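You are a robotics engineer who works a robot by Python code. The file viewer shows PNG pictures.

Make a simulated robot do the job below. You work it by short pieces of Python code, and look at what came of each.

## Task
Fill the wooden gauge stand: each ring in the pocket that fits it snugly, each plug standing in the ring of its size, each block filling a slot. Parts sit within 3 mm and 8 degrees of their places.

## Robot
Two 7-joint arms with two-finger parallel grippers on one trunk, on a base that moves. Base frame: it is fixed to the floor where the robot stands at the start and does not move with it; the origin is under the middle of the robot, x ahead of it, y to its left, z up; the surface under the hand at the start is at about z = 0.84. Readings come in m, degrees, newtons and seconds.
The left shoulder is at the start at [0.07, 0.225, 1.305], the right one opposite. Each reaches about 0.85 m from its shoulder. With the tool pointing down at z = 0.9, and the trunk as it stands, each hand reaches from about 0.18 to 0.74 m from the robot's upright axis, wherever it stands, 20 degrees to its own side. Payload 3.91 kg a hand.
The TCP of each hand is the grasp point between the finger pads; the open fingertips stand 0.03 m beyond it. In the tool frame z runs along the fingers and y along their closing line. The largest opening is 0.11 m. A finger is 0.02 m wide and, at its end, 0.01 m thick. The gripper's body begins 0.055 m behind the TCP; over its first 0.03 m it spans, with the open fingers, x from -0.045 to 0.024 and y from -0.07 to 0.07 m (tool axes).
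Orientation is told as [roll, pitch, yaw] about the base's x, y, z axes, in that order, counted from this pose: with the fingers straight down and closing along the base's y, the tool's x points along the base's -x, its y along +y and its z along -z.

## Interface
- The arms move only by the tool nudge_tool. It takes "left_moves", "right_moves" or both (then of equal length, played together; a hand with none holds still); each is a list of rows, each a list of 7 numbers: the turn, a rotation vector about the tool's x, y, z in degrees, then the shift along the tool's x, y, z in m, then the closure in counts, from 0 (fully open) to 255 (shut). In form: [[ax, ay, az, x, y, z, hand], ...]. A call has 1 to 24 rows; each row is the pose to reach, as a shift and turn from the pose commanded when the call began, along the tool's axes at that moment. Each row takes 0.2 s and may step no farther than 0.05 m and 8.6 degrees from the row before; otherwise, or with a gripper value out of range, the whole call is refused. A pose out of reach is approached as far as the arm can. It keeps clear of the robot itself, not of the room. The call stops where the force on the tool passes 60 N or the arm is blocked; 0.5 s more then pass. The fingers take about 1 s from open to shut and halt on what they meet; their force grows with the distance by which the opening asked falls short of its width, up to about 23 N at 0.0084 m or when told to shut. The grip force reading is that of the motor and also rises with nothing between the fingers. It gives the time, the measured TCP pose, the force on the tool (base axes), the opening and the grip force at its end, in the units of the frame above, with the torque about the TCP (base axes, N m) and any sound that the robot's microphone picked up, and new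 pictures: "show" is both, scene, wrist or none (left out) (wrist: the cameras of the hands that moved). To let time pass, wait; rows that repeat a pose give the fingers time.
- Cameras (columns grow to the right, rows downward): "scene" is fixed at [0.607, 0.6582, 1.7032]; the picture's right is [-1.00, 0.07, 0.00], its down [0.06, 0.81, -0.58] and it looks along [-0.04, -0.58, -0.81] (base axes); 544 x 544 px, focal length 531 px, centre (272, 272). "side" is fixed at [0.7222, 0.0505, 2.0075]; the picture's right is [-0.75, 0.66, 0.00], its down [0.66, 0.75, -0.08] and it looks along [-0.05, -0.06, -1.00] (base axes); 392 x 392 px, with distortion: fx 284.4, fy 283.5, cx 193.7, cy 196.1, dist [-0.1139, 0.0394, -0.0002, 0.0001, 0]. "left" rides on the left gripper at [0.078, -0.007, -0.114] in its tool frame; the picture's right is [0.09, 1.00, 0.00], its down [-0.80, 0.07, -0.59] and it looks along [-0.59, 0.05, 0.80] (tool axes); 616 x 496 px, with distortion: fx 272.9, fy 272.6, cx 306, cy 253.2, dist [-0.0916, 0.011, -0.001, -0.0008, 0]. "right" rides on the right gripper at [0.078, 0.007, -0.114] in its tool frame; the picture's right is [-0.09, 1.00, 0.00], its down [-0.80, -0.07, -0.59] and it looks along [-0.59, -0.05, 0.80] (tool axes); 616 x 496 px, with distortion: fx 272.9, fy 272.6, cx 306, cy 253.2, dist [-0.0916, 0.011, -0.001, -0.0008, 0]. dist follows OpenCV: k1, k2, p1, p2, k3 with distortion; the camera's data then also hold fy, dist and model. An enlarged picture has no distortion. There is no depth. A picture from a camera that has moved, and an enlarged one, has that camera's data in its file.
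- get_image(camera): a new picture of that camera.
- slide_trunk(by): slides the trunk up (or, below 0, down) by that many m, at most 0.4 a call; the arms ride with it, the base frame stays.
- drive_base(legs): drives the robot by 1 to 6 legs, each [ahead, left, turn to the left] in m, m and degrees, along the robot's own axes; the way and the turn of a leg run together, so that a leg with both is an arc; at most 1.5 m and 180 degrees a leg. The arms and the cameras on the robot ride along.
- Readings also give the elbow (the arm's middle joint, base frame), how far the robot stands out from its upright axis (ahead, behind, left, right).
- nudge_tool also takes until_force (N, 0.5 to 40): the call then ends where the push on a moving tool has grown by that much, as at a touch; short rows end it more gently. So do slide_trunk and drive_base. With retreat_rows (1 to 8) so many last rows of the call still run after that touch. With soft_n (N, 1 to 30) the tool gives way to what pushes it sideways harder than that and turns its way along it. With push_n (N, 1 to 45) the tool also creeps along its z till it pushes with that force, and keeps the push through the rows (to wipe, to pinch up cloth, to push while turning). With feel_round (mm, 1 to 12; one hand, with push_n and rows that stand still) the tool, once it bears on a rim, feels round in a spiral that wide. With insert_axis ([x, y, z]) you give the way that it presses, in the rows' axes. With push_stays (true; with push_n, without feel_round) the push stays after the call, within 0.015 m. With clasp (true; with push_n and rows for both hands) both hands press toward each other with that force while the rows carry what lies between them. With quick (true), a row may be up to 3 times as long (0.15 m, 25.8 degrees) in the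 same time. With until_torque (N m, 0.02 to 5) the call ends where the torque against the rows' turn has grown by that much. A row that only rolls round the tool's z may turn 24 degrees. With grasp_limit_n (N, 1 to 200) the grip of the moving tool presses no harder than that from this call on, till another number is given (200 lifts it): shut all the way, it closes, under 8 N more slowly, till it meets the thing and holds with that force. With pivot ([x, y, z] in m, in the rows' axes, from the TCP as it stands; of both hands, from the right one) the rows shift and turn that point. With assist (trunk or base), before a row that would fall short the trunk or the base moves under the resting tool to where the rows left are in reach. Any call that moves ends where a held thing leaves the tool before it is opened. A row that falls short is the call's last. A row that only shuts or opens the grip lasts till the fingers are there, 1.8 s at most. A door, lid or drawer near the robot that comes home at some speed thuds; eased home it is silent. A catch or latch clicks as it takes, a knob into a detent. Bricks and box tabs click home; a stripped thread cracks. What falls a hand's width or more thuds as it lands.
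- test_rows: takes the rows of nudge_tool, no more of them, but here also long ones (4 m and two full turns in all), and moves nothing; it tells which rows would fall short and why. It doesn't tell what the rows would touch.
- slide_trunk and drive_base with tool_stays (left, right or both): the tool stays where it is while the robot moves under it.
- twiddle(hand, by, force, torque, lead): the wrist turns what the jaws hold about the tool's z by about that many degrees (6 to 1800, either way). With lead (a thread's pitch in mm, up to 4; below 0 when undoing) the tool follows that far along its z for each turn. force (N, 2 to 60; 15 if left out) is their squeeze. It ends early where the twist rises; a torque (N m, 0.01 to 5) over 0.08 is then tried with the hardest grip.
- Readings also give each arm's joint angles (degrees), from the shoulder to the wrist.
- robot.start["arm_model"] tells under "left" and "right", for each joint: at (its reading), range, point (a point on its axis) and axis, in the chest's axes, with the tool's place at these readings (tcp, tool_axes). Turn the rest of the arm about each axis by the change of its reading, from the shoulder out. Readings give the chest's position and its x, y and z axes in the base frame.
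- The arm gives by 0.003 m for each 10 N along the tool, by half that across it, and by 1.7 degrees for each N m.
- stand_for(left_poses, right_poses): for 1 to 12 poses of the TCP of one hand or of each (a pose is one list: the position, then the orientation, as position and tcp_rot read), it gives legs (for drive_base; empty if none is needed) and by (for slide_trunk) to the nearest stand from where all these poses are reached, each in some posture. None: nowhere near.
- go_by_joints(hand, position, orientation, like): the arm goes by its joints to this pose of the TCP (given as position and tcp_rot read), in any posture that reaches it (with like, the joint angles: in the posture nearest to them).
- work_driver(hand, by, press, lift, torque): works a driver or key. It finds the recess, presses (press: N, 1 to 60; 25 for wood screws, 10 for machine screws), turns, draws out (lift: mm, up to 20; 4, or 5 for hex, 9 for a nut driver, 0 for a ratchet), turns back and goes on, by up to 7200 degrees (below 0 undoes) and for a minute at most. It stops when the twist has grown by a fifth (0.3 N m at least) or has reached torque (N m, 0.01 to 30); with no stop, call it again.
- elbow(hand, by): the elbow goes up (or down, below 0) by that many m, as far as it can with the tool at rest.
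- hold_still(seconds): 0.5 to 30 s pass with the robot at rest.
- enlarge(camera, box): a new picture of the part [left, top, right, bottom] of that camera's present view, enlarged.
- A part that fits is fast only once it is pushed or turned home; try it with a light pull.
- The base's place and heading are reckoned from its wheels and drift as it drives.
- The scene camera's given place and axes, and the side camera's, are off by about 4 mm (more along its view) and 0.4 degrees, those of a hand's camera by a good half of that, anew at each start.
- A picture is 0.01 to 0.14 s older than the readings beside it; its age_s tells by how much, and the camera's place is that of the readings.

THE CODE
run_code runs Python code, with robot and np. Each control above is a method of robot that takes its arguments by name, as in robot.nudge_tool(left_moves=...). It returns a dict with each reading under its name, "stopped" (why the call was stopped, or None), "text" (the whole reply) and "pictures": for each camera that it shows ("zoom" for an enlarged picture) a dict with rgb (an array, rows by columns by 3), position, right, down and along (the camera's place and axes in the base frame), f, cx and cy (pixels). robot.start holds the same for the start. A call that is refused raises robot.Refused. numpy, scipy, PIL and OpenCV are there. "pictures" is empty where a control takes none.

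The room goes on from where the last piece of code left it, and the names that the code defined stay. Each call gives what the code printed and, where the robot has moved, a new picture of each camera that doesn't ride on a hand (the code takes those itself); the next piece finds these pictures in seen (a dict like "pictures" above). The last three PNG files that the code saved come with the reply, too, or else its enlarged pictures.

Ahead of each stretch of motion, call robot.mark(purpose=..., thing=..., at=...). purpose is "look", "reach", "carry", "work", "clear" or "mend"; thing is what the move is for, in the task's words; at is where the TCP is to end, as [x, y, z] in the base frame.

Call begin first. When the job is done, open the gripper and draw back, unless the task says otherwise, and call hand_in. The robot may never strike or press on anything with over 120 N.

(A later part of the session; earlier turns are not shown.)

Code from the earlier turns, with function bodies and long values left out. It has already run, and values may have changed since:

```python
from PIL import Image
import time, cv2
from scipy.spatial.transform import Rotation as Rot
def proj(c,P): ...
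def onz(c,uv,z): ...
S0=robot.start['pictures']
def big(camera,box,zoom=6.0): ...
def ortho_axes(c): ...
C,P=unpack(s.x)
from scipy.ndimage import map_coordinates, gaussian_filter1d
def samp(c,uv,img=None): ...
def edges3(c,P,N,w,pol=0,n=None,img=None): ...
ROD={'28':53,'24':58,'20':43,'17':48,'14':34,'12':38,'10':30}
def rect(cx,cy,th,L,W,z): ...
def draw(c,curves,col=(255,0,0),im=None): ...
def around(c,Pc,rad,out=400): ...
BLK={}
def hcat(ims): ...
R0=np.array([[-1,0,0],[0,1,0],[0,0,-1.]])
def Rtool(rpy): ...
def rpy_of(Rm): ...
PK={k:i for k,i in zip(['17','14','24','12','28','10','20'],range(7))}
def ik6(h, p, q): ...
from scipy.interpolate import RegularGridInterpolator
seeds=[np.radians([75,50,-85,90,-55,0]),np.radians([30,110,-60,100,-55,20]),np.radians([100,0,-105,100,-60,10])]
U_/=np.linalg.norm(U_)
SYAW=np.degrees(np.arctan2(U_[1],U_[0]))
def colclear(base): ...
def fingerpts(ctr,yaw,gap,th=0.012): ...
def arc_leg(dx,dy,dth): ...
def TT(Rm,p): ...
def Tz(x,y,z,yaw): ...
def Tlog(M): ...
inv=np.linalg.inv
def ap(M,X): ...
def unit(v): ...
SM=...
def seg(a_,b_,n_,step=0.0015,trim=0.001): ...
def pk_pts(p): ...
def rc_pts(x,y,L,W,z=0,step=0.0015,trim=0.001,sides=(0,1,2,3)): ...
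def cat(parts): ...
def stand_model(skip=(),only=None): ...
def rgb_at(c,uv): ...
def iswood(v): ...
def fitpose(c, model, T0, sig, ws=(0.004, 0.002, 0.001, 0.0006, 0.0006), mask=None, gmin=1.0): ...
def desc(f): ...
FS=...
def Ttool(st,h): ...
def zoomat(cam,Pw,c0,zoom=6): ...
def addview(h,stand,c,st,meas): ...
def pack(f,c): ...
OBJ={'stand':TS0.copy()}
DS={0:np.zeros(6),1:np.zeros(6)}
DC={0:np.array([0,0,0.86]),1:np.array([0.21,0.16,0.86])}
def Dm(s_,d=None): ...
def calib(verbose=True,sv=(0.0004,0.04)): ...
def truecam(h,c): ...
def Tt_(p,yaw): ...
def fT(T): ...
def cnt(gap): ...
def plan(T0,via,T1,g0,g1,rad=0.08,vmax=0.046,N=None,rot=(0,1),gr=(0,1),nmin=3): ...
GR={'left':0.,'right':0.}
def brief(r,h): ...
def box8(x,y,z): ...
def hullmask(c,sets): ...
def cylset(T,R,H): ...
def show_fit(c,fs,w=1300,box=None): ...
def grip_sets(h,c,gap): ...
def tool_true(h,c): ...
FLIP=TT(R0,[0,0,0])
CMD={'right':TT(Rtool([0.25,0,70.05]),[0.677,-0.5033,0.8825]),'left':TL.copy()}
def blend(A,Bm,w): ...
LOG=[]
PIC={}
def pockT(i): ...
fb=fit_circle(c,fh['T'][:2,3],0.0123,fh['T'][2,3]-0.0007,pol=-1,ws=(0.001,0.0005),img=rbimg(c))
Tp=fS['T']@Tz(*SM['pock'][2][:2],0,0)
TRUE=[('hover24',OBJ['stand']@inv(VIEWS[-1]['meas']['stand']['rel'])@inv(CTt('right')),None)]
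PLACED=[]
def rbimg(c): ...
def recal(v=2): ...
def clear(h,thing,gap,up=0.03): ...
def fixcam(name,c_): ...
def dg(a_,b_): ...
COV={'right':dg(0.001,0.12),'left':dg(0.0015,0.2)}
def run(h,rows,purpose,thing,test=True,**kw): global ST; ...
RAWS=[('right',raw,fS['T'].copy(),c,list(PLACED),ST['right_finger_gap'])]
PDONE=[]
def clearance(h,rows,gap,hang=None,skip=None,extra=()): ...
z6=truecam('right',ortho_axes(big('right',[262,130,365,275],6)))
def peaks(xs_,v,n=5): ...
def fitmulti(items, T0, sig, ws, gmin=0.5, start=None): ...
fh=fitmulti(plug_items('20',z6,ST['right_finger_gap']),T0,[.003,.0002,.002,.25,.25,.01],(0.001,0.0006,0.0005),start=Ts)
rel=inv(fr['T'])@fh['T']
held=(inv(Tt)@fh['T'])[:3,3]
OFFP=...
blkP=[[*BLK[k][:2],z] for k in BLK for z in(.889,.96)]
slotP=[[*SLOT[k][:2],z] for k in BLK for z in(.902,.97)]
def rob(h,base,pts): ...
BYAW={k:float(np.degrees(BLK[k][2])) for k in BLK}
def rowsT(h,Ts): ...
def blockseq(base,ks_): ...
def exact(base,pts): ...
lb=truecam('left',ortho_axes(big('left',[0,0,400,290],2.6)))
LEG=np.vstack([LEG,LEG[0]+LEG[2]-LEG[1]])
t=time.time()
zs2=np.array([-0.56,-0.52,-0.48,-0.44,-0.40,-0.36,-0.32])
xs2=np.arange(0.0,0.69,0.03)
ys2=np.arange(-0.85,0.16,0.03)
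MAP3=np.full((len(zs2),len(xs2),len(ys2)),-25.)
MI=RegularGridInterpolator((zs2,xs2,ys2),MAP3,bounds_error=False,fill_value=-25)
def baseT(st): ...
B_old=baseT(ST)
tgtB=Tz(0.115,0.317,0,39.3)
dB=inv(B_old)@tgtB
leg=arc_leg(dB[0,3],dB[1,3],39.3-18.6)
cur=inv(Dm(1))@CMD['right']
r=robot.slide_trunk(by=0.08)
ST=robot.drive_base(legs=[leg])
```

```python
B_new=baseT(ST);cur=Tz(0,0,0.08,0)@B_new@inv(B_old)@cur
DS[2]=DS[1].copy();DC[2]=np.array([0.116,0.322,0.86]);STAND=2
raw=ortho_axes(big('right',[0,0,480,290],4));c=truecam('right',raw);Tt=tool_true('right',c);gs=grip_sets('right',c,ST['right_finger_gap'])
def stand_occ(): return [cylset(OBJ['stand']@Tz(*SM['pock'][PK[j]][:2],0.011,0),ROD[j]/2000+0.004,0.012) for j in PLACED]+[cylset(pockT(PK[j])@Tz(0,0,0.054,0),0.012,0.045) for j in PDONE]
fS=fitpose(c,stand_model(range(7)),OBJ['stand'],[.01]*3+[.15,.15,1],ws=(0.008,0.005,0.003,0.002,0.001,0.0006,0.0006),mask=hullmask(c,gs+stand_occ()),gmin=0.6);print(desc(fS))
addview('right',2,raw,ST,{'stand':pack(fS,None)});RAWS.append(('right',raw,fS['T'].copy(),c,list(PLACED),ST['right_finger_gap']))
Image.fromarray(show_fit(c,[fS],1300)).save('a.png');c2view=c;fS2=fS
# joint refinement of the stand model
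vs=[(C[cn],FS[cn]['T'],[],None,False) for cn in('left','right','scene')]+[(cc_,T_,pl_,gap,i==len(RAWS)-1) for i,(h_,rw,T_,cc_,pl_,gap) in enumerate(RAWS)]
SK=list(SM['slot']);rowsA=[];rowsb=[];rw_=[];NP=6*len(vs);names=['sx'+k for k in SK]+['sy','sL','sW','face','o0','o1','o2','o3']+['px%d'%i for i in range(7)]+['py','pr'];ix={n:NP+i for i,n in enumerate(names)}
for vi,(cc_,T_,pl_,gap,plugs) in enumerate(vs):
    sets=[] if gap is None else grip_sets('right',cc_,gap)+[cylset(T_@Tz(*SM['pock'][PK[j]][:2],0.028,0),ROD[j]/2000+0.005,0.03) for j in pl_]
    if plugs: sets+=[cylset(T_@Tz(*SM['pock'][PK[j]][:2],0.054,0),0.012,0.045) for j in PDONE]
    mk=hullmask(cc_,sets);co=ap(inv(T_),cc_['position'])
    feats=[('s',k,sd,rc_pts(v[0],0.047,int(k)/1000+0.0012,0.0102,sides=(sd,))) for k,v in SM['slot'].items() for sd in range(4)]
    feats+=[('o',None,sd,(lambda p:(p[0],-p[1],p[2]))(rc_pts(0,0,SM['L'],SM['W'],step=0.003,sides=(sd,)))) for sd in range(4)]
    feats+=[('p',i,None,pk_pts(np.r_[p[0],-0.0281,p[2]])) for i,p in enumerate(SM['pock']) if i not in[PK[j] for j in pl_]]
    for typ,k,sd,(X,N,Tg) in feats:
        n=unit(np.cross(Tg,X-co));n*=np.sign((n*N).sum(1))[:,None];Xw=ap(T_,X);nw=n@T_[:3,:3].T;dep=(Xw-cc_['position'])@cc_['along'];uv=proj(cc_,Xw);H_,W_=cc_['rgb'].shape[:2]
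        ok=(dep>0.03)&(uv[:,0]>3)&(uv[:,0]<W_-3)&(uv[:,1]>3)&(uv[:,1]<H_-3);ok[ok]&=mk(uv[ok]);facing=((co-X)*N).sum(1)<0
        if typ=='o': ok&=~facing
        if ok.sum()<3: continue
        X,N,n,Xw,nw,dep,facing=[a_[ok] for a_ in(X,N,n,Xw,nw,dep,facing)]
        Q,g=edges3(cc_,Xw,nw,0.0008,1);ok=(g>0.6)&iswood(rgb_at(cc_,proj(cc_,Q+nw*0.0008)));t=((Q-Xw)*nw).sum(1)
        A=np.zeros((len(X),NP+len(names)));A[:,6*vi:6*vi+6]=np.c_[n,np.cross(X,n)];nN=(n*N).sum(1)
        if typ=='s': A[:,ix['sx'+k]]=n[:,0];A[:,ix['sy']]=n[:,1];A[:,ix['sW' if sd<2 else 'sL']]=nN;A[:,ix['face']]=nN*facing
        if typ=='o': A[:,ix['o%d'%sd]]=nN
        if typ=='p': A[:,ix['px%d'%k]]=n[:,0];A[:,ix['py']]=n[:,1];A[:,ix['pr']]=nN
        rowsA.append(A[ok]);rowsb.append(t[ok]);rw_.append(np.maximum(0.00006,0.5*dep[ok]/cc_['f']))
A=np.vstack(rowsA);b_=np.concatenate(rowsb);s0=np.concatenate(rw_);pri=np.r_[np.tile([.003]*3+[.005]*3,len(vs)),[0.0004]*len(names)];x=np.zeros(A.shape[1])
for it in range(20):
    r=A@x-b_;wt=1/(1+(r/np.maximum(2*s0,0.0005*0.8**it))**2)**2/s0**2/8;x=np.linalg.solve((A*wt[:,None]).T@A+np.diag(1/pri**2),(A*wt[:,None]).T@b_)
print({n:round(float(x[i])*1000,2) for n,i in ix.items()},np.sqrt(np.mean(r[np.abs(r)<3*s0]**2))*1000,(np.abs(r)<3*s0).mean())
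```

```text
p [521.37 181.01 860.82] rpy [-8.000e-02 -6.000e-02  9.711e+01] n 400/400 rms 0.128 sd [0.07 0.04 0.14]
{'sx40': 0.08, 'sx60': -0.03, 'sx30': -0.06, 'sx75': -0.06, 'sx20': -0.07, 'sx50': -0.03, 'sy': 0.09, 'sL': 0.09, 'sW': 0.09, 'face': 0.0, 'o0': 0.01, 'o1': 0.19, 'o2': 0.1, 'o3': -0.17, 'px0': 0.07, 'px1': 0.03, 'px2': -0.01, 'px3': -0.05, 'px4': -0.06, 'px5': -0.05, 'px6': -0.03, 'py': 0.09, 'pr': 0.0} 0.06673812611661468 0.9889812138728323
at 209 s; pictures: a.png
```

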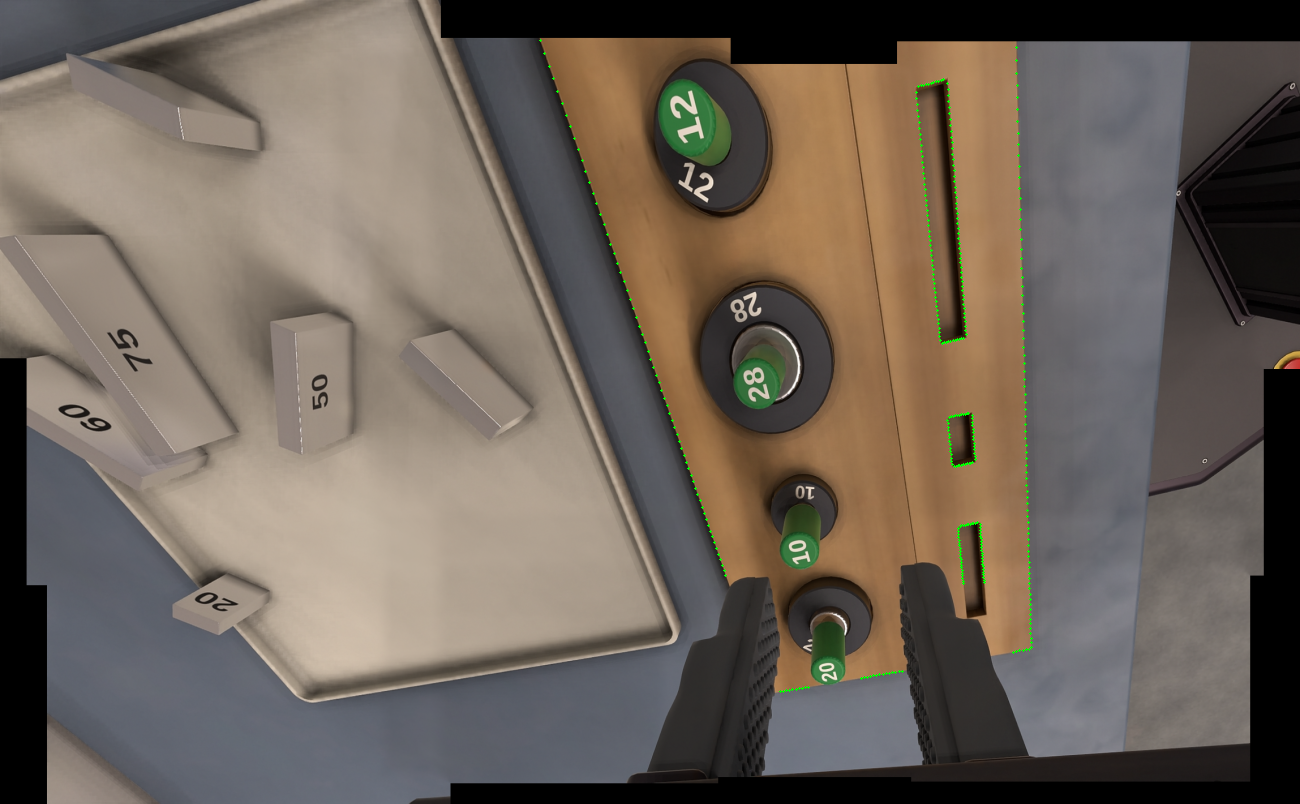

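```python
for k in SK: SM['slot'][k]=np.array([SM['slot'][k][0]+x[ix['sx'+k]],0.047+x[ix['sy']],int(k)/1000+0.0012+2*x[ix['sL']],0.0102+2*x[ix['sW']]])
for i in range(7): SM['pock'][i]=np.array([SM['pock'][i][0]+x[ix['px%d'%i]],-0.0281+x[ix['py']],SM['pock'][i][2]])
OUT=((x[ix['o2']]-x[ix['o3']])/2,(x[ix['o0']]-x[ix['o1']])/2,SM['L']-x[ix['o2']]-x[ix['o3']],SM['W']-x[ix['o0']]-x[ix['o1']])
def stand_model(skip=(),only=None):
    def f(co):
        parts=[pk_pts(p) for i,p in enumerate(SM['pock']) if i not in skip]+[rc_pts(*v) for k,v in SM['slot'].items() if k not in skip]
        X,N,T_=rc_pts(*OUT,step=0.003);vis=((co-X)*N).sum(1)<-0.004
        parts.append((X[vis],-N[vis],T_[vis]));return cat(parts)
    return dict(f=f,pol=1,check='wood')
calib(1,sv=(0.0008,0.05));CMD['right']=Dm(2)@cur;COV['right']=dg(0.002,0.2)
PIC['right']=robot.get_image(camera='right')['pictures']['right']
c=truecam('right',raw);print(fT(CMD['right']),fT(tool_true('right',c)),fT(Dm(2)@Ttool(ST,'right')))
CMD['right']=blend(CMD['right'],blend(tool_true('right',c),Dm(2)@Ttool(ST,'right'),0.5),0.6)
BH=0.035;BW=0.009
def block_model(k,img=None,pol=0,ch=0.0,sides=(0,1,2,3)):
    d=dict(f=lambda co:rc_pts(0,0,int(k)/1000-2*ch,BW-2*ch,step=0.001,trim=0.0006,sides=sides),pol=pol)
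    if img: d['img']=img
    return d
zs_=fixcam('scene',big('scene',[100,310,262,450],6));BT_={};fs=[]
for k in BLK:
    T0=Tz(*BLK[k][:2],0.876,BYAW[k])
    f_=fitmulti([(zs_,block_model(k,pol=1),None,1),(c,block_model(k,pol=1),None,1)],T0,[.002,.002,.001,.05,.05,3],(0.0015,0.001,0.0007));BT_[k]=f_['T'];fs.append(f_);print(k,desc(f_),f_['parts'])
Image.fromarray(draw(zs_,[ap(BT_[k],rect(0,0,0,int(k)/1000,BW,0)) for k in BLK])).save('a.png')
order=['50','20','75','30','60','40']
for i,k in enumerate(order):
    F=fingerpts(BT_[k][:2,3],BYAW[k],0.023,0.014)
    print(k,[(j,round(-max(cv2.pointPolygonTest((ap(BT_[j],rect(0,0,0,int(j)/1000,BW,0))[:,:2]*1000).astype(np.float32),tuple((f*1000).tolist()),True) for f in F))) for j in order[i+1:]])
```

```text
cost 129.2 358 fg [-0.38  0.56 -0.11]
 X left [0.08 0.65 0.48][0.15 0.03 0.13]
 X right [-0.42 -0.84  1.71][-0.23 -0.01  0.15]
 D 0 [-1.42 -0.16  0.38][-0.11  0.09 -0.02]
 D 1 [-2.   -2.   -0.11][-0.01 -0.    0.19]
 D 2 [-2.47 -3.83  0.52][-0.05  0.01  0.55]
  view [ 0.09  0.06 -0.44][-0.01  0.01 -0.01]
[ 515.   299.9 1036.1][-0.000e+00  4.000e-02  9.084e+01] [ 514.5  297.2 1034.4][ 0.    0.12 90.83] [ 513.3  297.7 1035. ][-9.000e-02  1.500e-01  9.085e+01]
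30 p [731.47 166.67 875.36] rpy [ -0.     0.   151.79] n 79/180 rms 0.131 sd [0.14 0.08 0.19] [(50, 90, 0.06), (29, 90, -0.07)]
75 p [799.87 235.54 876.36] rpy [0.000e+00 1.000e-02 9.263e+01] n 213/346 rms 0.137 sd [0.08 0.07 0.08] [(110, 180, 0.07), (103, 166, 0.02)]
60 p [837.84 261.09 876.09] rpy [ -0.     0.   130.75] n 142/258 rms 0.138 sd [0.13 0.05 0.09] [(96, 150, 0.08), (46, 108, -0.02)]
50 p [731.91 253.74 876.75] rpy [0.000e+00 1.000e-02 6.087e+01] n 133/260 rms 0.122 sd [0.06 0.1  0.13] [(54, 130, 0.34), (79, 130, 0.07)]
40 p [666.09 259.48 877.71] rpy [ -0.     0.   124.01] n 167/220 rms 0.113 sd [0.07 0.04 0.1 ] [(94, 110, 0.12), (73, 110, 0.06)]
20 p [841.91 349.93 875.98] rpy [  0.    -0.   143.32] n 56/140 rms 0.094 sd [0.12 0.08 0.13] [(35, 70, 0.01), (21, 70, -0.02)]
50 [('20', 126), ('75', 36), ('30', 62), ('60', 64), ('40', 27)]
20 [('75', 60), ('30', 183), ('60', 39), ('40', 164)]
75 [('30', 67), ('60', 15), ('40', 93)]
30 [('60', 110), ('40', 73)]
60 [('40', 131)]
40 []
at 209 s; pictures: a.png
```

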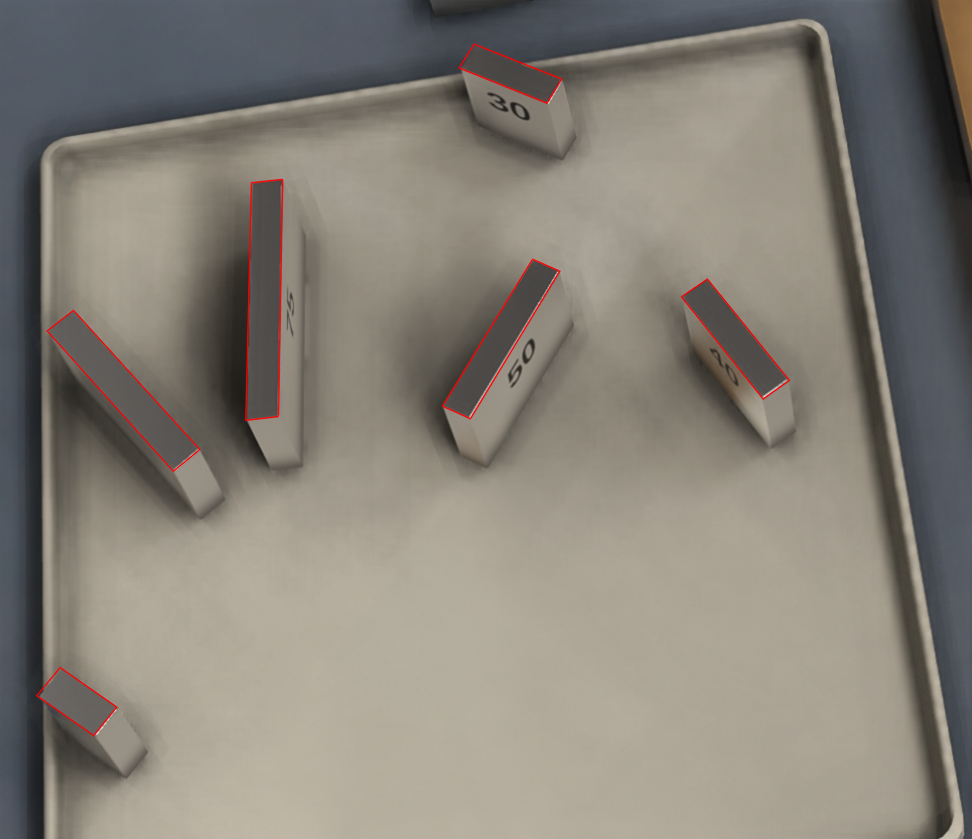

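```python
for k in BLK: BYAW[k]=float(np.degrees(np.arctan2(BT_[k][1,0],BT_[k][0,0])));BT_[k][2,3]=0.8765
BDONE=[];BG=0.023
def slotT(k): return OBJ['stand']@Tz(*SM['slot'][k][:2],0,0)
def block_obs(skip=None):
    O=[]
    for j in BLK:
        if j==skip: continue
        T_,z=(slotT(j),0.889) if j in BDONE else (BT_[j],0.877);L=int(j)/1000
        for u in np.linspace(-L/2+0.003,L/2-0.003,max(3,int(L/0.008))): O.append(('block'+j,ap(T_,[u,0,0])[:2],0.0055,z))
    return O
def reach_block(k,h='right',z=0.968):
    T1=Tt_([*BT_[k][:2,3],0.8765+0.03+0.012],BYAW[k]);p0=CMD[h][:3,3];dirn=unit(np.r_[T1[:2,3]-p0[:2],0])
    if p0[2]>z: via=[[T1[0,3]-dirn[0]*0.02,T1[1,3]-dirn[1]*0.02,z]];rad=[(0.1,0.04)]
    else:
        a_=p0+dirn*0.005;a_[2]=z;via=[a_,[T1[0,3],T1[1,3],z]];rad=[(0.03,0.035),(0.09,0.035)]
    rows=plan(CMD[h],via,T1,GR[h],cnt(BG),rad=rad,gr=(0.1,0.8),vmax=0.042,rot=(0.1,0.9))
    cl=clearance(h,rows,max(BG,0.11*(1-GR[h]/255)),extra=block_obs());print(' clearance',cl);assert cl[0]>0.006
    run(h,rows,'reach','block '+k)
def look_block(k,h='right'):
    global raw,c,fb,Tt
    raw=ortho_axes(big(h,[262,130,365,290],6));c=truecam(h,raw);Tt=tool_true(h,c);mk=hullmask(c,grip_sets(h,c,ST[h+'_finger_gap']));fb=None
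    for dx,dy in((0,0),(0.002,0),(-0.002,0),(0,0.002),(0,-0.002)):
        f_=fitmulti([(c,block_model(k,rbimg,1),mk,1)],BT_[k],[.004,.004,.001,.1,.1,3],(0.002,0.001,0.0006,0.0005),gmin=0.3,start=BT_[k]@Tz(dx,dy,0,0))
        if fb is None or f_['n']>fb['n']: fb=f_
    print(' block',desc(fb),'in tool',((inv(Tt)@fb['T'])[:3,3]*1000).round(2));Image.fromarray(np.clip(show_fit(c,[fb],620)*1.3,0,255).astype(np.uint8)).save('a.png');return fb['n']>0.7*fb['ntot']
reach_block('50');print(look_block('50'))
```

```text
clearance (np.float64(0.0158), 'block50', 8)
reach block 50 9 None | t 211.4 pos [0.7359, 0.2495, 0.9161] rot [0.1, -0.1, 60.3] F [-0.5, 1.1, -0.5] gap 0.0229 grip 0.1 q [81, 64, -119, 81, -52, 1, 86] {} | err [ 2.9 -2.6 -2.4] [ 0.06  0.01 -0.04]
 block p [733.32 253.97 875.66] rpy [0.000e+00 1.000e-02 6.009e+01] n 104/130 rms 0.067 sd [0.13 0.03 0.25] in tool [-1.87  3.46 39.91]
True
at 211 s; pictures: scene, side, a.png
```

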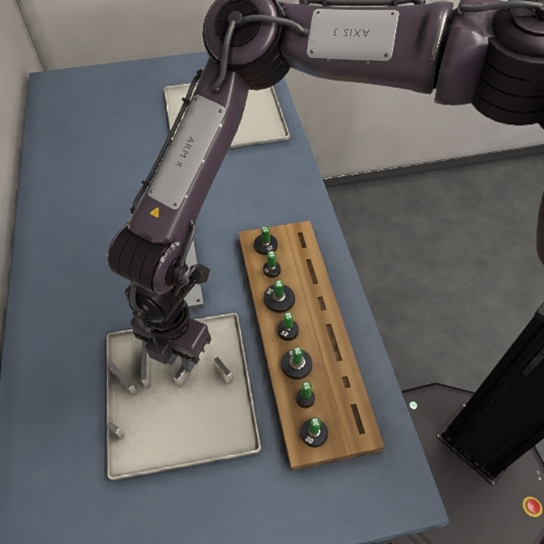

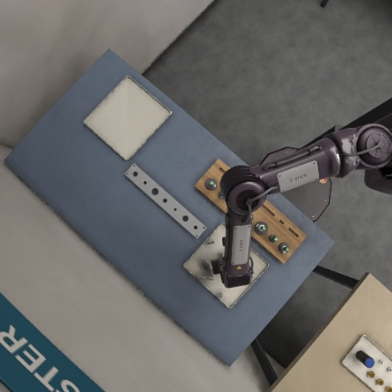

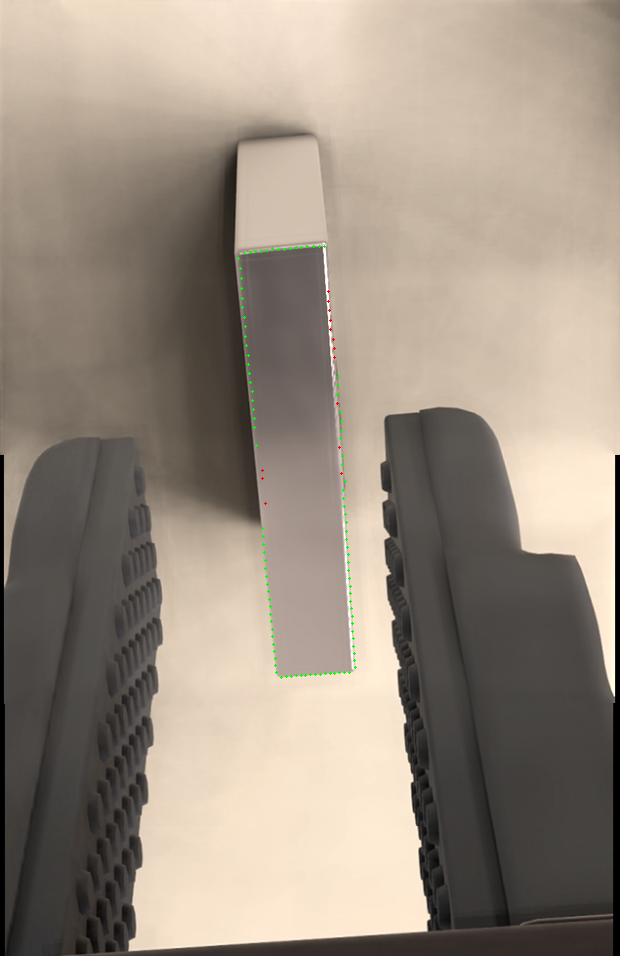

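```python
BOV=0.018
def grasp_block(k,h='right'):
    p0=CMD[h][:3,3];e=fb['T'][:3,3]+[0,0,0.03-BOV]-Tt[:3,3];n_=np.linalg.norm(e[:2]);e[:2]*=max(0.6,1-0.0004/max(n_,1e-6));tgt=p0+e
    dy=np.degrees(np.arctan2(fb['T'][1,0],fb['T'][0,0]))-rpy_of(Tt[:3,:3])[2];dy=(dy+180)%360-180
    T1=Tt_(tgt,rpy_of(CMD[h][:3,:3])[2]+dy)
    rows=plan(CMD[h],[[tgt[0],tgt[1],p0[2]-0.008]],T1,GR[h],GR[h],rad=[(0.01,0.006)],nmin=4,rot=(0,0.6))
    rows.append(rows[-1][:6]+[255.]);run(h,rows,'reach','block '+k)
def block_items(k,cam,gap):
    mk=hullmask(cam,grip_sets('right',cam,gap+0.002));return [(cam,block_model(k,rbimg,1),mk,1)]
def held_block(k,h='right'):
    global raw,c,Tt,held,fh,heldT
    raw=ortho_axes(big(h,[262,130,365,290],6));c=truecam(h,raw);Tt=tool_true(h,c)
    fh=fitmulti(block_items(k,c,ST[h+'_finger_gap']),Tt@TT(R0,[0,0,0.03-BOV]),[.003,.0002,.0015,.1,.15,.3],(0.003,0.002,0.001,0.0006,0.0005),gmin=0.3)
    heldT=inv(Tt)@fh['T'];held=heldT[:3,3];print(' held',(held*1000).round(2),np.degrees(Tlog(inv(FLIP)@heldT)[3:]).round(2),fh['parts'],(fh['sd'][:3]*1000).round(2));Image.fromarray(np.clip(show_fit(c,[fh],620)*1.3,0,255).astype(np.uint8)).save('b.png')
grasp_block('50');held_block('50')
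```

```text
reach block 50 5 None | t 213.3 pos [0.7326, 0.2529, 0.8885] rot [0.2, 0.0, 59.7] F [-0.3, 0.4, 0.5] gap 0.0085 grip 23.2 q [77, 61, -119, 78, -49, 1, 87] {} | err [-1.1  0.7  0.4] [0.12 0.03 0.18]
 held [ 0.12 -0.22 12.26] [0.   0.   0.32] [(52, 73, 0.01)] [0.17 0.04 0.28]
at 213 s; pictures: scene, side, b.png
```

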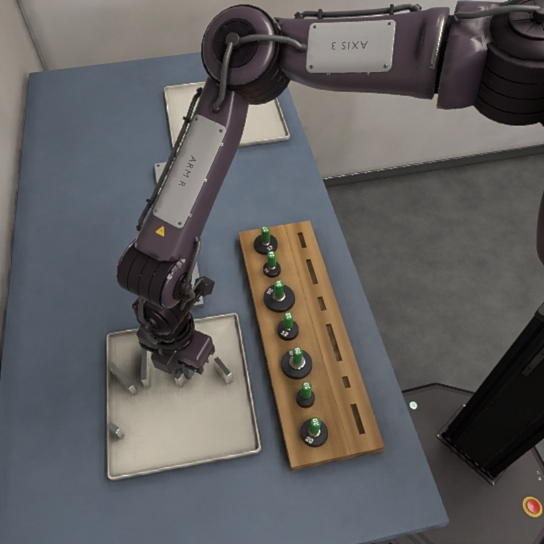

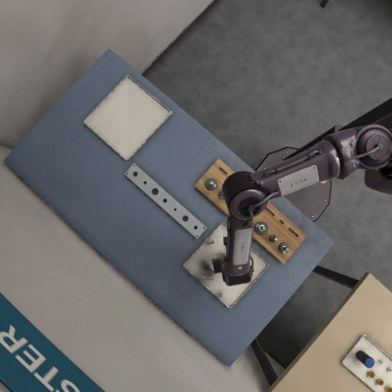

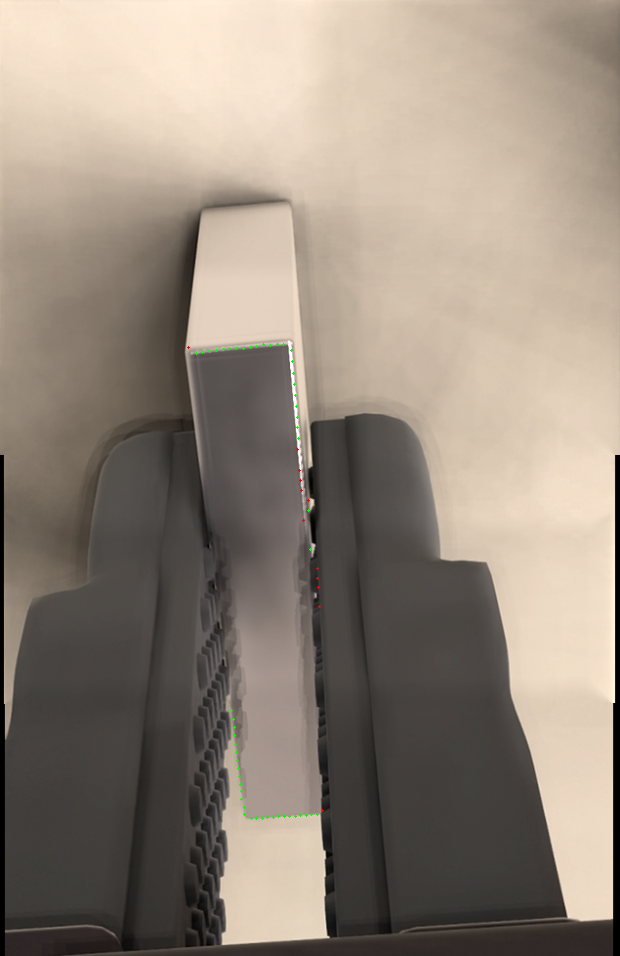

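```python
def block_items(k,cam,gap):
    mk=hullmask(cam,grip_sets('right',cam,gap+0.001));return [(cam,block_model(k,rbimg,1,ch=0.0003,sides=(2,3)),mk,1),(cam,block_model(k,rbimg,1,ch=0.0002,sides=(0,1)),mk,0.5)]
def fit_held_block(k,cam,guess,h='right',ws=(0.001,0.0006,0.0005)):
    return fitmulti(block_items(k,cam,ST[h+'_finger_gap']),Tt@TT(R0,[guess[0],0,guess[2]]),[.003,.00007,.001,.08,.15,.08],ws,gmin=0.3)
fh=fit_held_block('50',c,held);held=(inv(Tt)@fh['T'])[:3,3];print(held*1000,fh['parts'])
def carry_block(k,h='right',gap=0.0055,z=0.978):
    L=int(k)/1000;T1=Tt_(slotT(k)[:3,3]+[0,0,gap+BH]-Rtool([0,0,SYAW])@held+OFFP,SYAW);p0=CMD[h][:3,3]
    hang=np.array([[held[0]+u,v,held[2]+BH-w_] for u in np.linspace(-L/2,L/2,9) for v in(-BW/2,BW/2) for w_ in(0,0.015)])
    rows=plan(CMD[h],[[p0[0],p0[1],z],[T1[0,3],T1[1,3],z]],T1,255,255,rad=[(0.055,0.05),(0.04,0.03)],vmax=0.04,rot=(0.25,0.8))
    last=rows.pop();a_=np.array(rows[-1]);b_=np.array(last);rows+=[[float(v) for v in a_+(b_-a_)*0.7],last]
    cl=clearance(h,rows,0.009,hang,extra=block_obs(k));print(' clearance',cl);assert cl[0]>0.007
    run(h,rows,'carry','block '+k)
def hover_block(k,h='right',pic='c.png'):
    global raw,c,Tt,z6,rel,fh,held,fS,Tp
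    raw=ortho_axes(big(h,[110,0,480,290],4.5));c=truecam(h,raw);Tt=tool_true(h,c);z6=truecam(h,ortho_axes(big(h,[262,100,365,290],6)))
    fh=fit_held_block(k,z6,held);held=(inv(Tt)@fh['T'])[:3,3];L=int(k)/1000
    occ=grip_sets(h,c,ST[h+'_finger_gap'])+stand_occ()+[ap(fh['T'],box8([-L/2-.001,L/2+.001],[-.0052,.0052],[0.001,-BH-0.001]))]
    occ+=[ap(slotT(j),box8([-int(j)/2000-.004,int(j)/2000+.004],[-.009,.009],[0,0.03])) for j in BDONE]
    fS=fitpose(c,stand_model(list(range(7))+BDONE),OBJ['stand'],[.004]*3+[.2,.2,.3],ws=(0.004,0.003,0.002,0.001,0.0006,0.0006),mask=hullmask(c,occ),gmin=0.6)
    Tp=fS['T']@Tz(*SM['slot'][k][:2],0,0);rel=inv(Tp)@fh['T'];dl=ap(rel,[0,0,-BH]);tt=OBJ['stand']@inv(fS['T'])@Tt
    print(' held',(held*1000).round(2),fh['parts'],(fh['sd'][:3]*1000).round(2));print(' stand',desc(fS))
    print(' bottom in slot frame',(dl*1000).round(2),'rpy',Rot.from_matrix(rel[:3,:3]).as_euler('xyz',degrees=True).round(2),'| tool true',fT(tt),'cmd',fT(CMD[h]))
    TRUE.append(('b'+k,tt,CMD[h].copy(),np.array(ST[h+'_joint angles']),ST[h+'_ft_force'],len(LOG)));addview(h,STAND,raw,ST,{'stand':pack(fS,None)})
    im=draw(z6,[ap(fh['T'],rect(0,0,0,L,BW,-BH))[2:] if False else ap(fh['T'],np.array([[-L/2,-BW/2,-BH],[-L/2,BW/2,-BH]]))],im=show_fit(z6,[fh],2000))
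    Image.fromarray(np.clip(hcat([show_fit(c,[fS],760),cv2.resize(im,None,fx=0.6,fy=0.6,interpolation=cv2.INTER_AREA)])*1.3,0,255).astype(np.uint8)).save(pic)
    return dl
OFFP=np.zeros(3)
carry_block('50');dl=hover_block('50')
```

```text
[ 0.98045266 -0.04971032 10.88068999] [(25, 26, -0.01), (26, 27, 0.09)]
 clearance (np.float64(0.0181), 'plug10', 8)
carry block 50 15 None | t 216.8 pos [0.4513, 0.3634, 0.9141] rot [-0.1, -0.1, 96.9] F [0.0, 0.5, 0.2] gap 0.0084 grip 22.6 q [75, 46, -121, 119, -55, -28, 98] {} | err [-1.6  0.2  1.2] [-0.08 -0.03  0.08]
 held [ 0.95  0.02 11.95] [(17, 26, 0.02), (22, 25, -0.16)] [0.18 0.06 0.33]
 stand p [522.17 182.2  863.53] rpy [8.000e-02 9.000e-02 9.743e+01] n 133/146 rms 0.052 sd [0.06 0.12 0.35]
 bottom in slot frame [0.04 1.94 4.37] rpy [-0.15 -0.06  0.2 ] | tool true [448.4 362.6 913.3][-1.50e-01 -9.00e-02  9.77e+01] cmd [449.8 362.9 913.8][ 2.00e-02 -2.00e-02  9.75e+01]
at 217 s; pictures: scene, side, c.png
```

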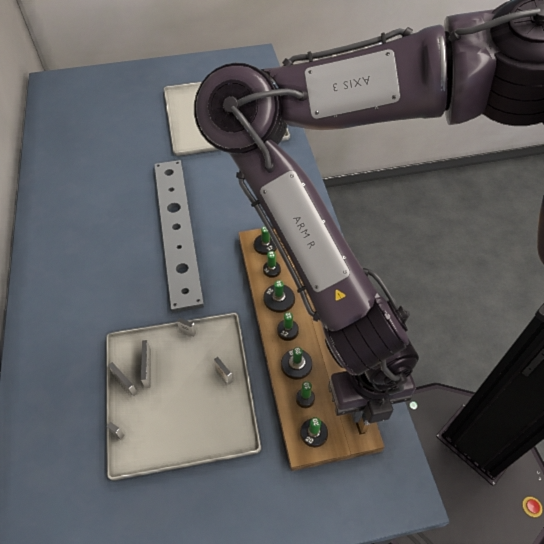

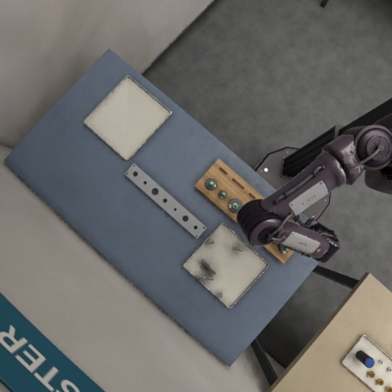

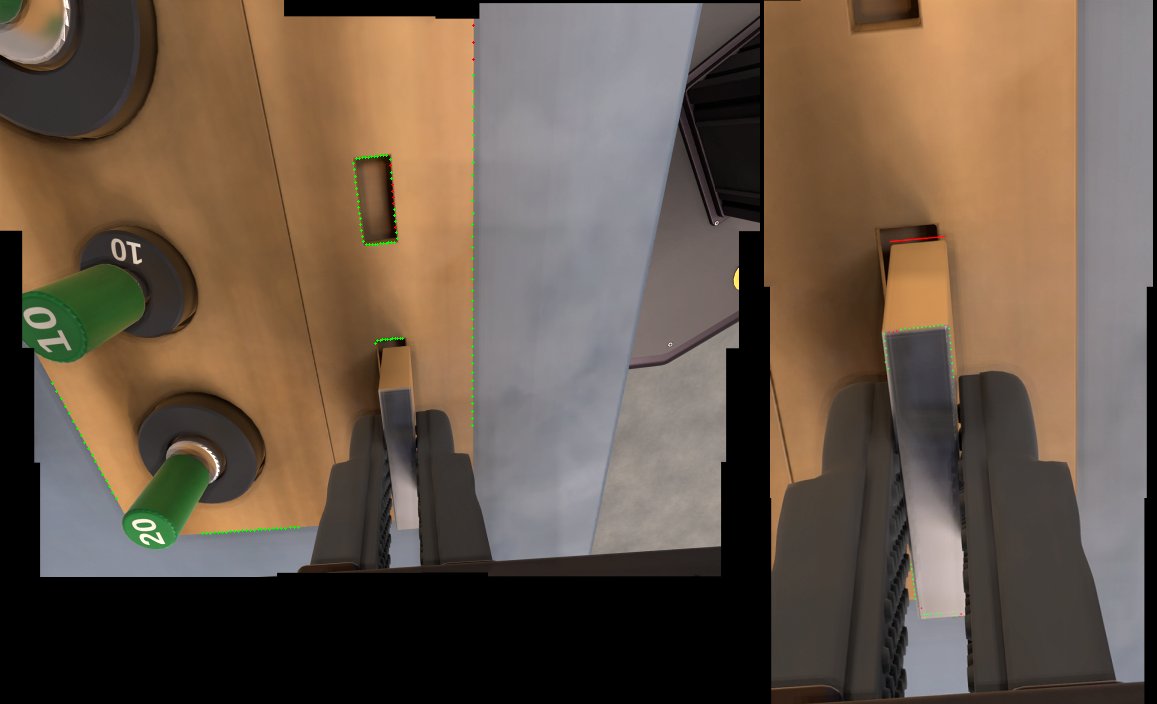

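```python
def end_scan(cam,T_,x0,z,sg,img=None,w=0.002):
    xs_=np.arange(-w,w,0.00004);v=[samp(cam,proj(cam,ap(T_,np.c_[np.full(12,x0+sg*d_),np.linspace(-0.003,0.003,12),np.full(12,z)])),img).mean() for d_ in xs_]
    return peaks(xs_,gaussian_filter1d(np.array(v),1.0),3)
def block_detail(k,scene=True):
    L=int(k)/1000;T_=fh['T']
    print(' near top',end_scan(z6,T_,-L/2,0,-1),' near bottom',end_scan(z6,T_,-L/2,-BH,-1),' far top',end_scan(z6,T_,L/2,0,1))
    ims=[]
    for Pw in([-L/2,0,-BH],[-L/2,0,0],[L/2,0,0]):
        cc=around(z6,ap(T_,Pw),0.009,330);ims.append(cc['rgb'])
    if scene:
        zs_=fixcam('scene',zoomat('scene',slotT(k)[:3,3]+U_*L/2*0.6,S0['scene']))
        Ts=fitpose(zs_,stand_model(list(range(7))+BDONE),OBJ['stand'],[.001,.001,.0001,.01,.01,.02],ws=(0.0015,0.001,0.0006),gmin=1)['T']@Tz(*SM['slot'][k][:2],0,0);Tb=Ts@rel
        print(' scene far bottom',end_scan(zs_,Tb,L/2,-BH,1),'slot end',end_scan(zs_,Ts,SM['slot'][k][2]/2,0,1))
        cc=around(zs_,ap(Tb,[L/2,0,-BH]),0.016,400);ims.append(draw(cc,[ap(Tb,rect(0,0,0,L,BW,-BH))]))
    Image.fromarray(np.clip(hcat(ims)*1.3,0,255).astype(np.uint8)).save('a.png')
block_detail('50')
```

```text
near top [(np.float64(-0.88), 3.8), (np.float64(-0.64), 2.8), (np.float64(-0.24), 1.4)]  near bottom [(np.float64(-0.56), -9.8), (np.float64(0.96), -0.3), (np.float64(1.56), -0.3)]  far top [(np.float64(-0.4), -0.4), (np.float64(0.0), 0.3), (np.float64(0.36), -4.2)]
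 scene far bottom [(np.float64(-0.76), -0.3), (np.float64(0.16), -2.7), (np.float64(1.84), 3.0)] slot end [(np.float64(-1.8), -2.4), (np.float64(0.0), 4.0), (np.float64(1.48), 0.4)]
at 217 s; pictures: a.png
```

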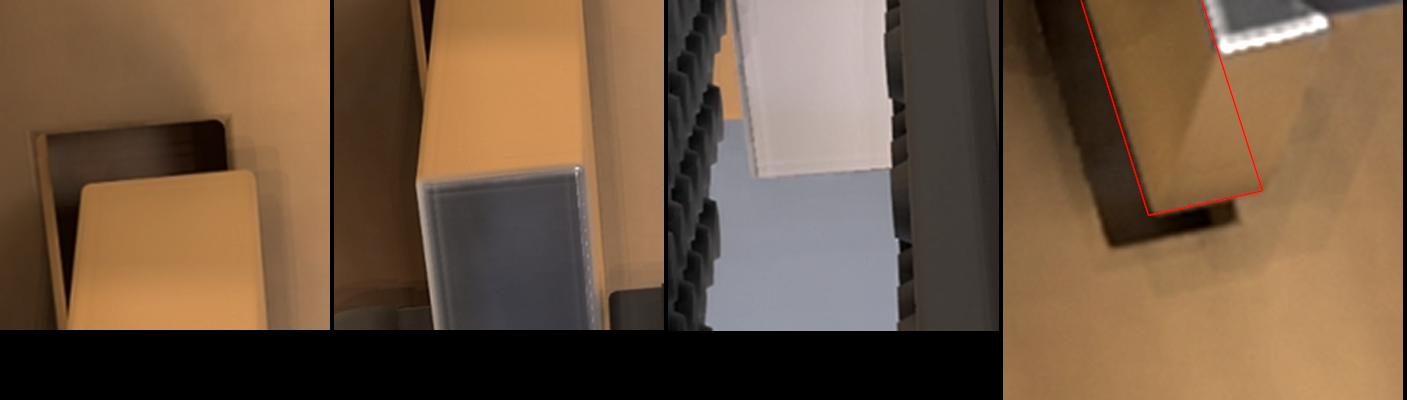

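```python
def line_model(x0,z,sg,pol,img=None,wmax=0.0008):
    d=dict(f=lambda co:seg([x0,-0.0035,z],[x0,0.0035,z],[sg,0,0],0.0004,0.0001),pol=pol,wmax=wmax)
    if img: d['img']=img
    return d
def block_items(k,cam,gap,bottom=True):
    mk=hullmask(cam,grip_sets('right',cam,gap+0.001));L=int(k)/1000
    it=[(cam,line_model(-L/2,-0.0003,-1,1,rbimg,0.002),mk,0.7),(cam,line_model(L/2-0.00015,-0.00015,1,0,None,0.002),mk,1)]
    if bottom: it.append((cam,line_model(-L/2,-BH+0.0004,-1,-1),mk,1))
    return it
def fit_held_block(k,cam,guess,h='right',ws=(0.001,0.0006,0.0005),bottom=True):
    return fitmulti(block_items(k,cam,ST[h+'_finger_gap'],bottom),Tt@TT(R0,[guess[0],0,guess[2]]),[.003,.00003,.001,.03,.15,.03],ws,gmin=0.3)
fh=fit_held_block('50',z6,held);held=(inv(Tt)@fh['T'])[:3,3];rel=inv(Tp)@fh['T'];dl=ap(rel,[0,0,-BH]);print(held*1000,fh['parts'],dl*1000,np.degrees(Tlog(inv(Tt@FLIP)@fh['T'])[3:]))
def block_step(k,dl,dz,gain=0.8,h='right',n=2,yaw=0,**kw):
    dxy=-(OBJ['stand'][:3,:3]@np.r_[dl[:2]*gain,0]);Rc=CMD[h][:3,:3]
    rows=[[0,0,float(yaw),*[float(v) for v in Rc.T@(dxy-[0,0,dz*(i+1)/n])],255.] for i in range(n)]
    run(h,rows,'carry','block '+k,**kw)
block_step('50',dl,dl[2]-0.0015,yaw=0.1);dl=hover_block('50')
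```

```text
[ 6.57537585e-01 -1.06026299e-11  1.15386670e+01] [(17, 17, -0.01), (15, 15, 0.0), (17, 17, -0.0)] [0.34480674 1.92297275 4.78557431] [-0.00018645  0.00695028  0.00036588]
carry block 50 2 None | t 217.5 pos [0.4533, 0.3633, 0.9113] rot [0.0, 0.0, 96.5] F [0.6, 0.5, -1.5] gap 0.0084 grip 22.6 q [75, 46, -121, 119, -55, -28, 98] {} | err [-0.9  1.3  1.3] [-0.01  0.05 -0.29]
 held [ 0.66 -0.   11.56] [(17, 17, -0.0), (15, 15, 0.0), (17, 17, 0.0)] [0.08 0.03 0.14]
 stand p [521.41 184.03 862.94] rpy [1.500e-01 7.000e-02 9.744e+01] n 150/158 rms 0.079 sd [0.05 0.11 0.36]
 bottom in slot frame [ 0.35 -0.21  2.5 ] rpy [-0.13 -0.06 -0.28] | tool true [450.5 362.9 911.1][-1.300e-01 -6.000e-02  9.719e+01] cmd [451.2 363.2 910.9][ 4.000e-02 -3.000e-02  9.734e+01]
at 218 s; pictures: scene, side, c.png
```

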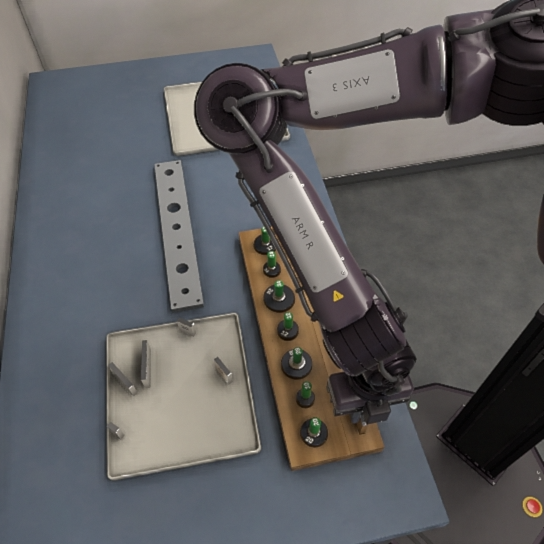

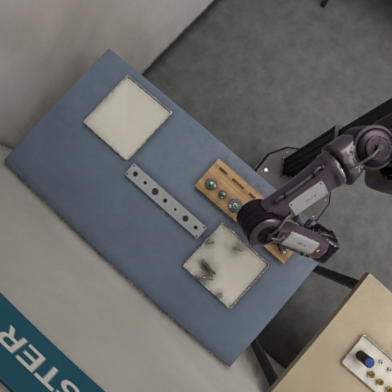

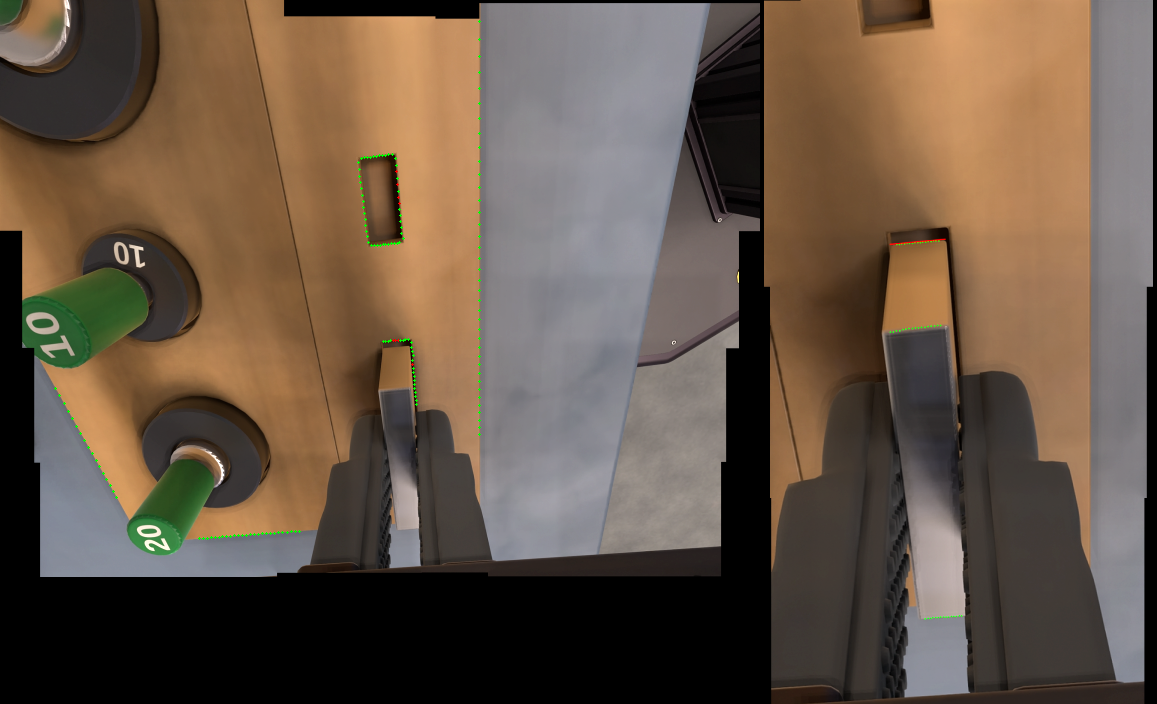

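```python
def block_in(k,dl,corr=(0,0),h='right',extra=0.0008):
    dz=dl[2]+0.008+extra;n=int(np.ceil(dz/0.003));Rc=CMD[h][:3,:3];dxy=OBJ['stand'][:3,:3]@np.r_[corr,0]
    rows=[[0,0,0,*[float(v) for v in Rc.T@(dxy-[0,0,dz*(i+1)/n])],255.] for i in range(n)]
    run(h,rows,'carry','block '+k,until_force=9)
    global held
    return hover_block2(k)
def hover_block2(k):
    global fit_held_block
    keep=fit_held_block
    fit_held_block=lambda k,cam,g:keep(k,cam,g,bottom=False)
    try: return hover_block(k)
    finally: fit_held_block=keep
dl=block_in('50',dl)
```

```text
carry block 50 4 None | t 218.6 pos [0.4537, 0.3637, 0.9016] rot [0.0, 0.1, 96.6] F [-1.1, 0.0, 4.7] gap 0.0084 grip 22.6 q [74, 45, -122, 117, -53, -28, 97] {} | err [-0.6 -0.7  1.7] [-0.04  0.21 -0.19]
 held [ 0.4   0.   11.87] [(17, 17, 0.03), (15, 15, 0.01)] [0.2  0.03 0.31]
 stand p [520.98 180.61 862.49] rpy [8.000e-02 2.100e-01 9.742e+01] n 126/145 rms 0.057 sd [0.05 0.11 0.36]
 bottom in slot frame [ 0.24 -0.49 -8.19] rpy [-0.08  0.   -0.26] | tool true [450.9 362.6 900.7][-8.000e-02 -1.000e-02  9.721e+01] cmd [451.1 363.1 900. ][ 6.000e-02 -1.000e-02  9.734e+01]
at 219 s; pictures: scene, side, c.png
```

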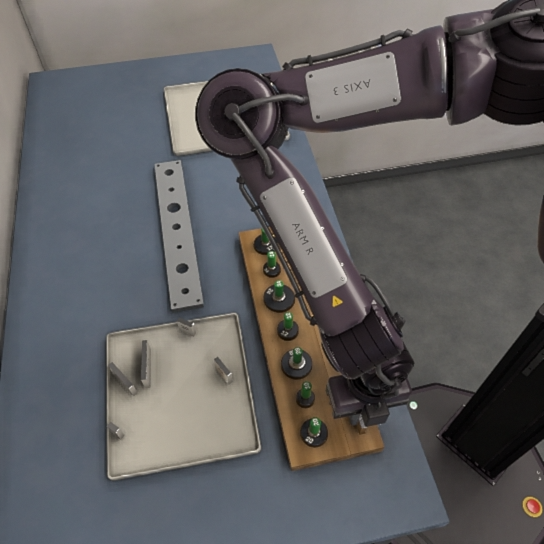

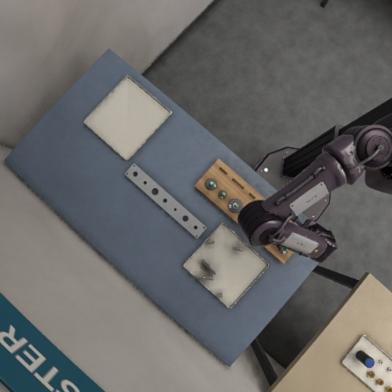

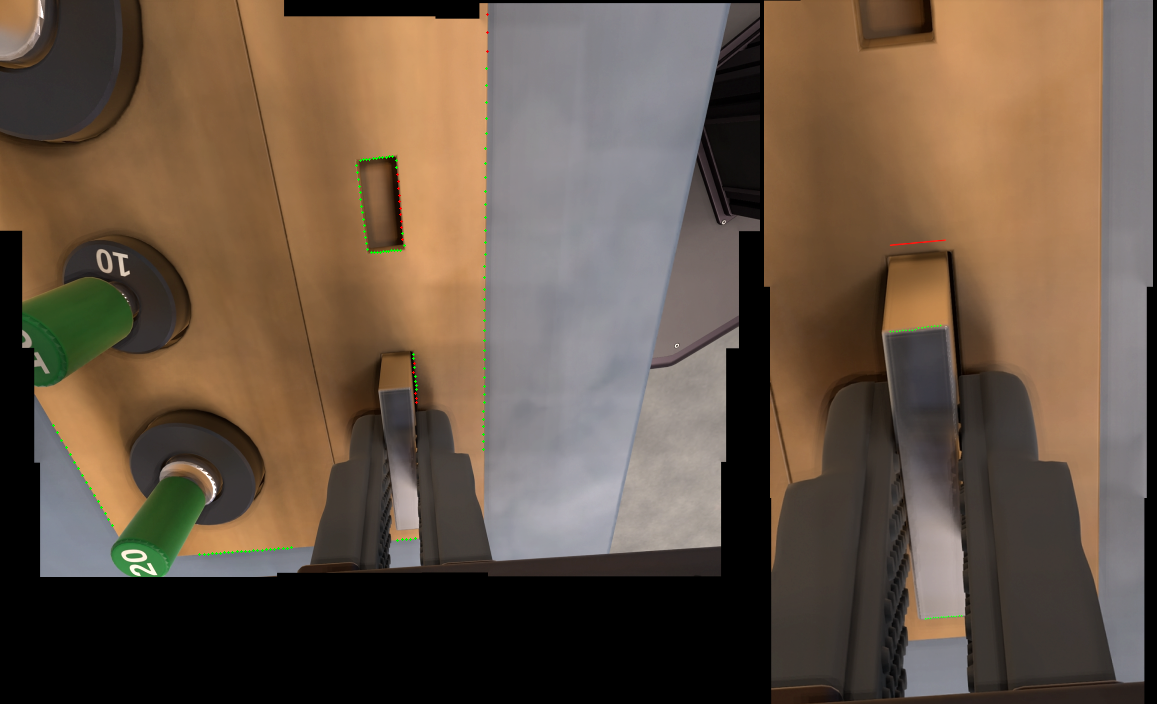

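```python
def release_block(k,h='right'):
    clear(h,'block '+k,BG,0.03);BDONE.append(k)
release_block('50');recal(3)
reach_block('20');print(look_block('20'))
```

```text
clear block 50 4 None | t 221.2 pos [0.4548, 0.3621, 0.9289] rot [0.0, 0.0, 96.6] F [0.0, -0.2, -0.4] gap 0.0234 grip 0.1 q [77, 48, -121, 121, -57, -27, 100] {} | err [ 1.2 -1.9 -0.5] [-0.07  0.1  -0.16]
cost 148.0 394 fg [-0.38  0.58 -0.09]
 X left [0.11 0.64 0.45][0.15 0.01 0.12]
 X right [-0.36 -0.88  1.67][-0.24 -0.03  0.15]
 D 0 [-1.4  -0.15  0.23][-0.1   0.09 -0.01]
 D 1 [-2.   -2.01 -0.03][-0.01  0.02  0.2 ]
 D 2 [-2.47 -4.46  0.09][ 0.02 -0.02  0.58]
  view [0.18 0.64 1.05][-0.   -0.01 -0.01]
  view [2.07 0.06 0.53][ 0.02 -0.    0.01]
  view [-1.23 -0.71 -0.41][ 0.01 -0.04 -0.03]
 clearance (np.float64(0.0121), 'block50', 0)
reach block 20 14 None | t 224.9 pos [0.8458, 0.3453, 0.9191] rot [0.0, 0.0, 142.5] F [0.2, -0.6, -0.2] gap 0.0234 grip 0.1 q [77, 32, -125, 33, -54, 26, 0] {} | err [ 1.1 -1.3  1. ] [-0.03  0.09 -0.3 ]
 block p [839.46 350.58 876.71] rpy [ 0.000e+00 -1.000e-02  1.434e+02] n 49/70 rms 0.046 sd [0.3  0.05 0.55] in tool [-3.87  0.79 42.9 ]
False
at 225 s; pictures: scene, side, a.png
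```

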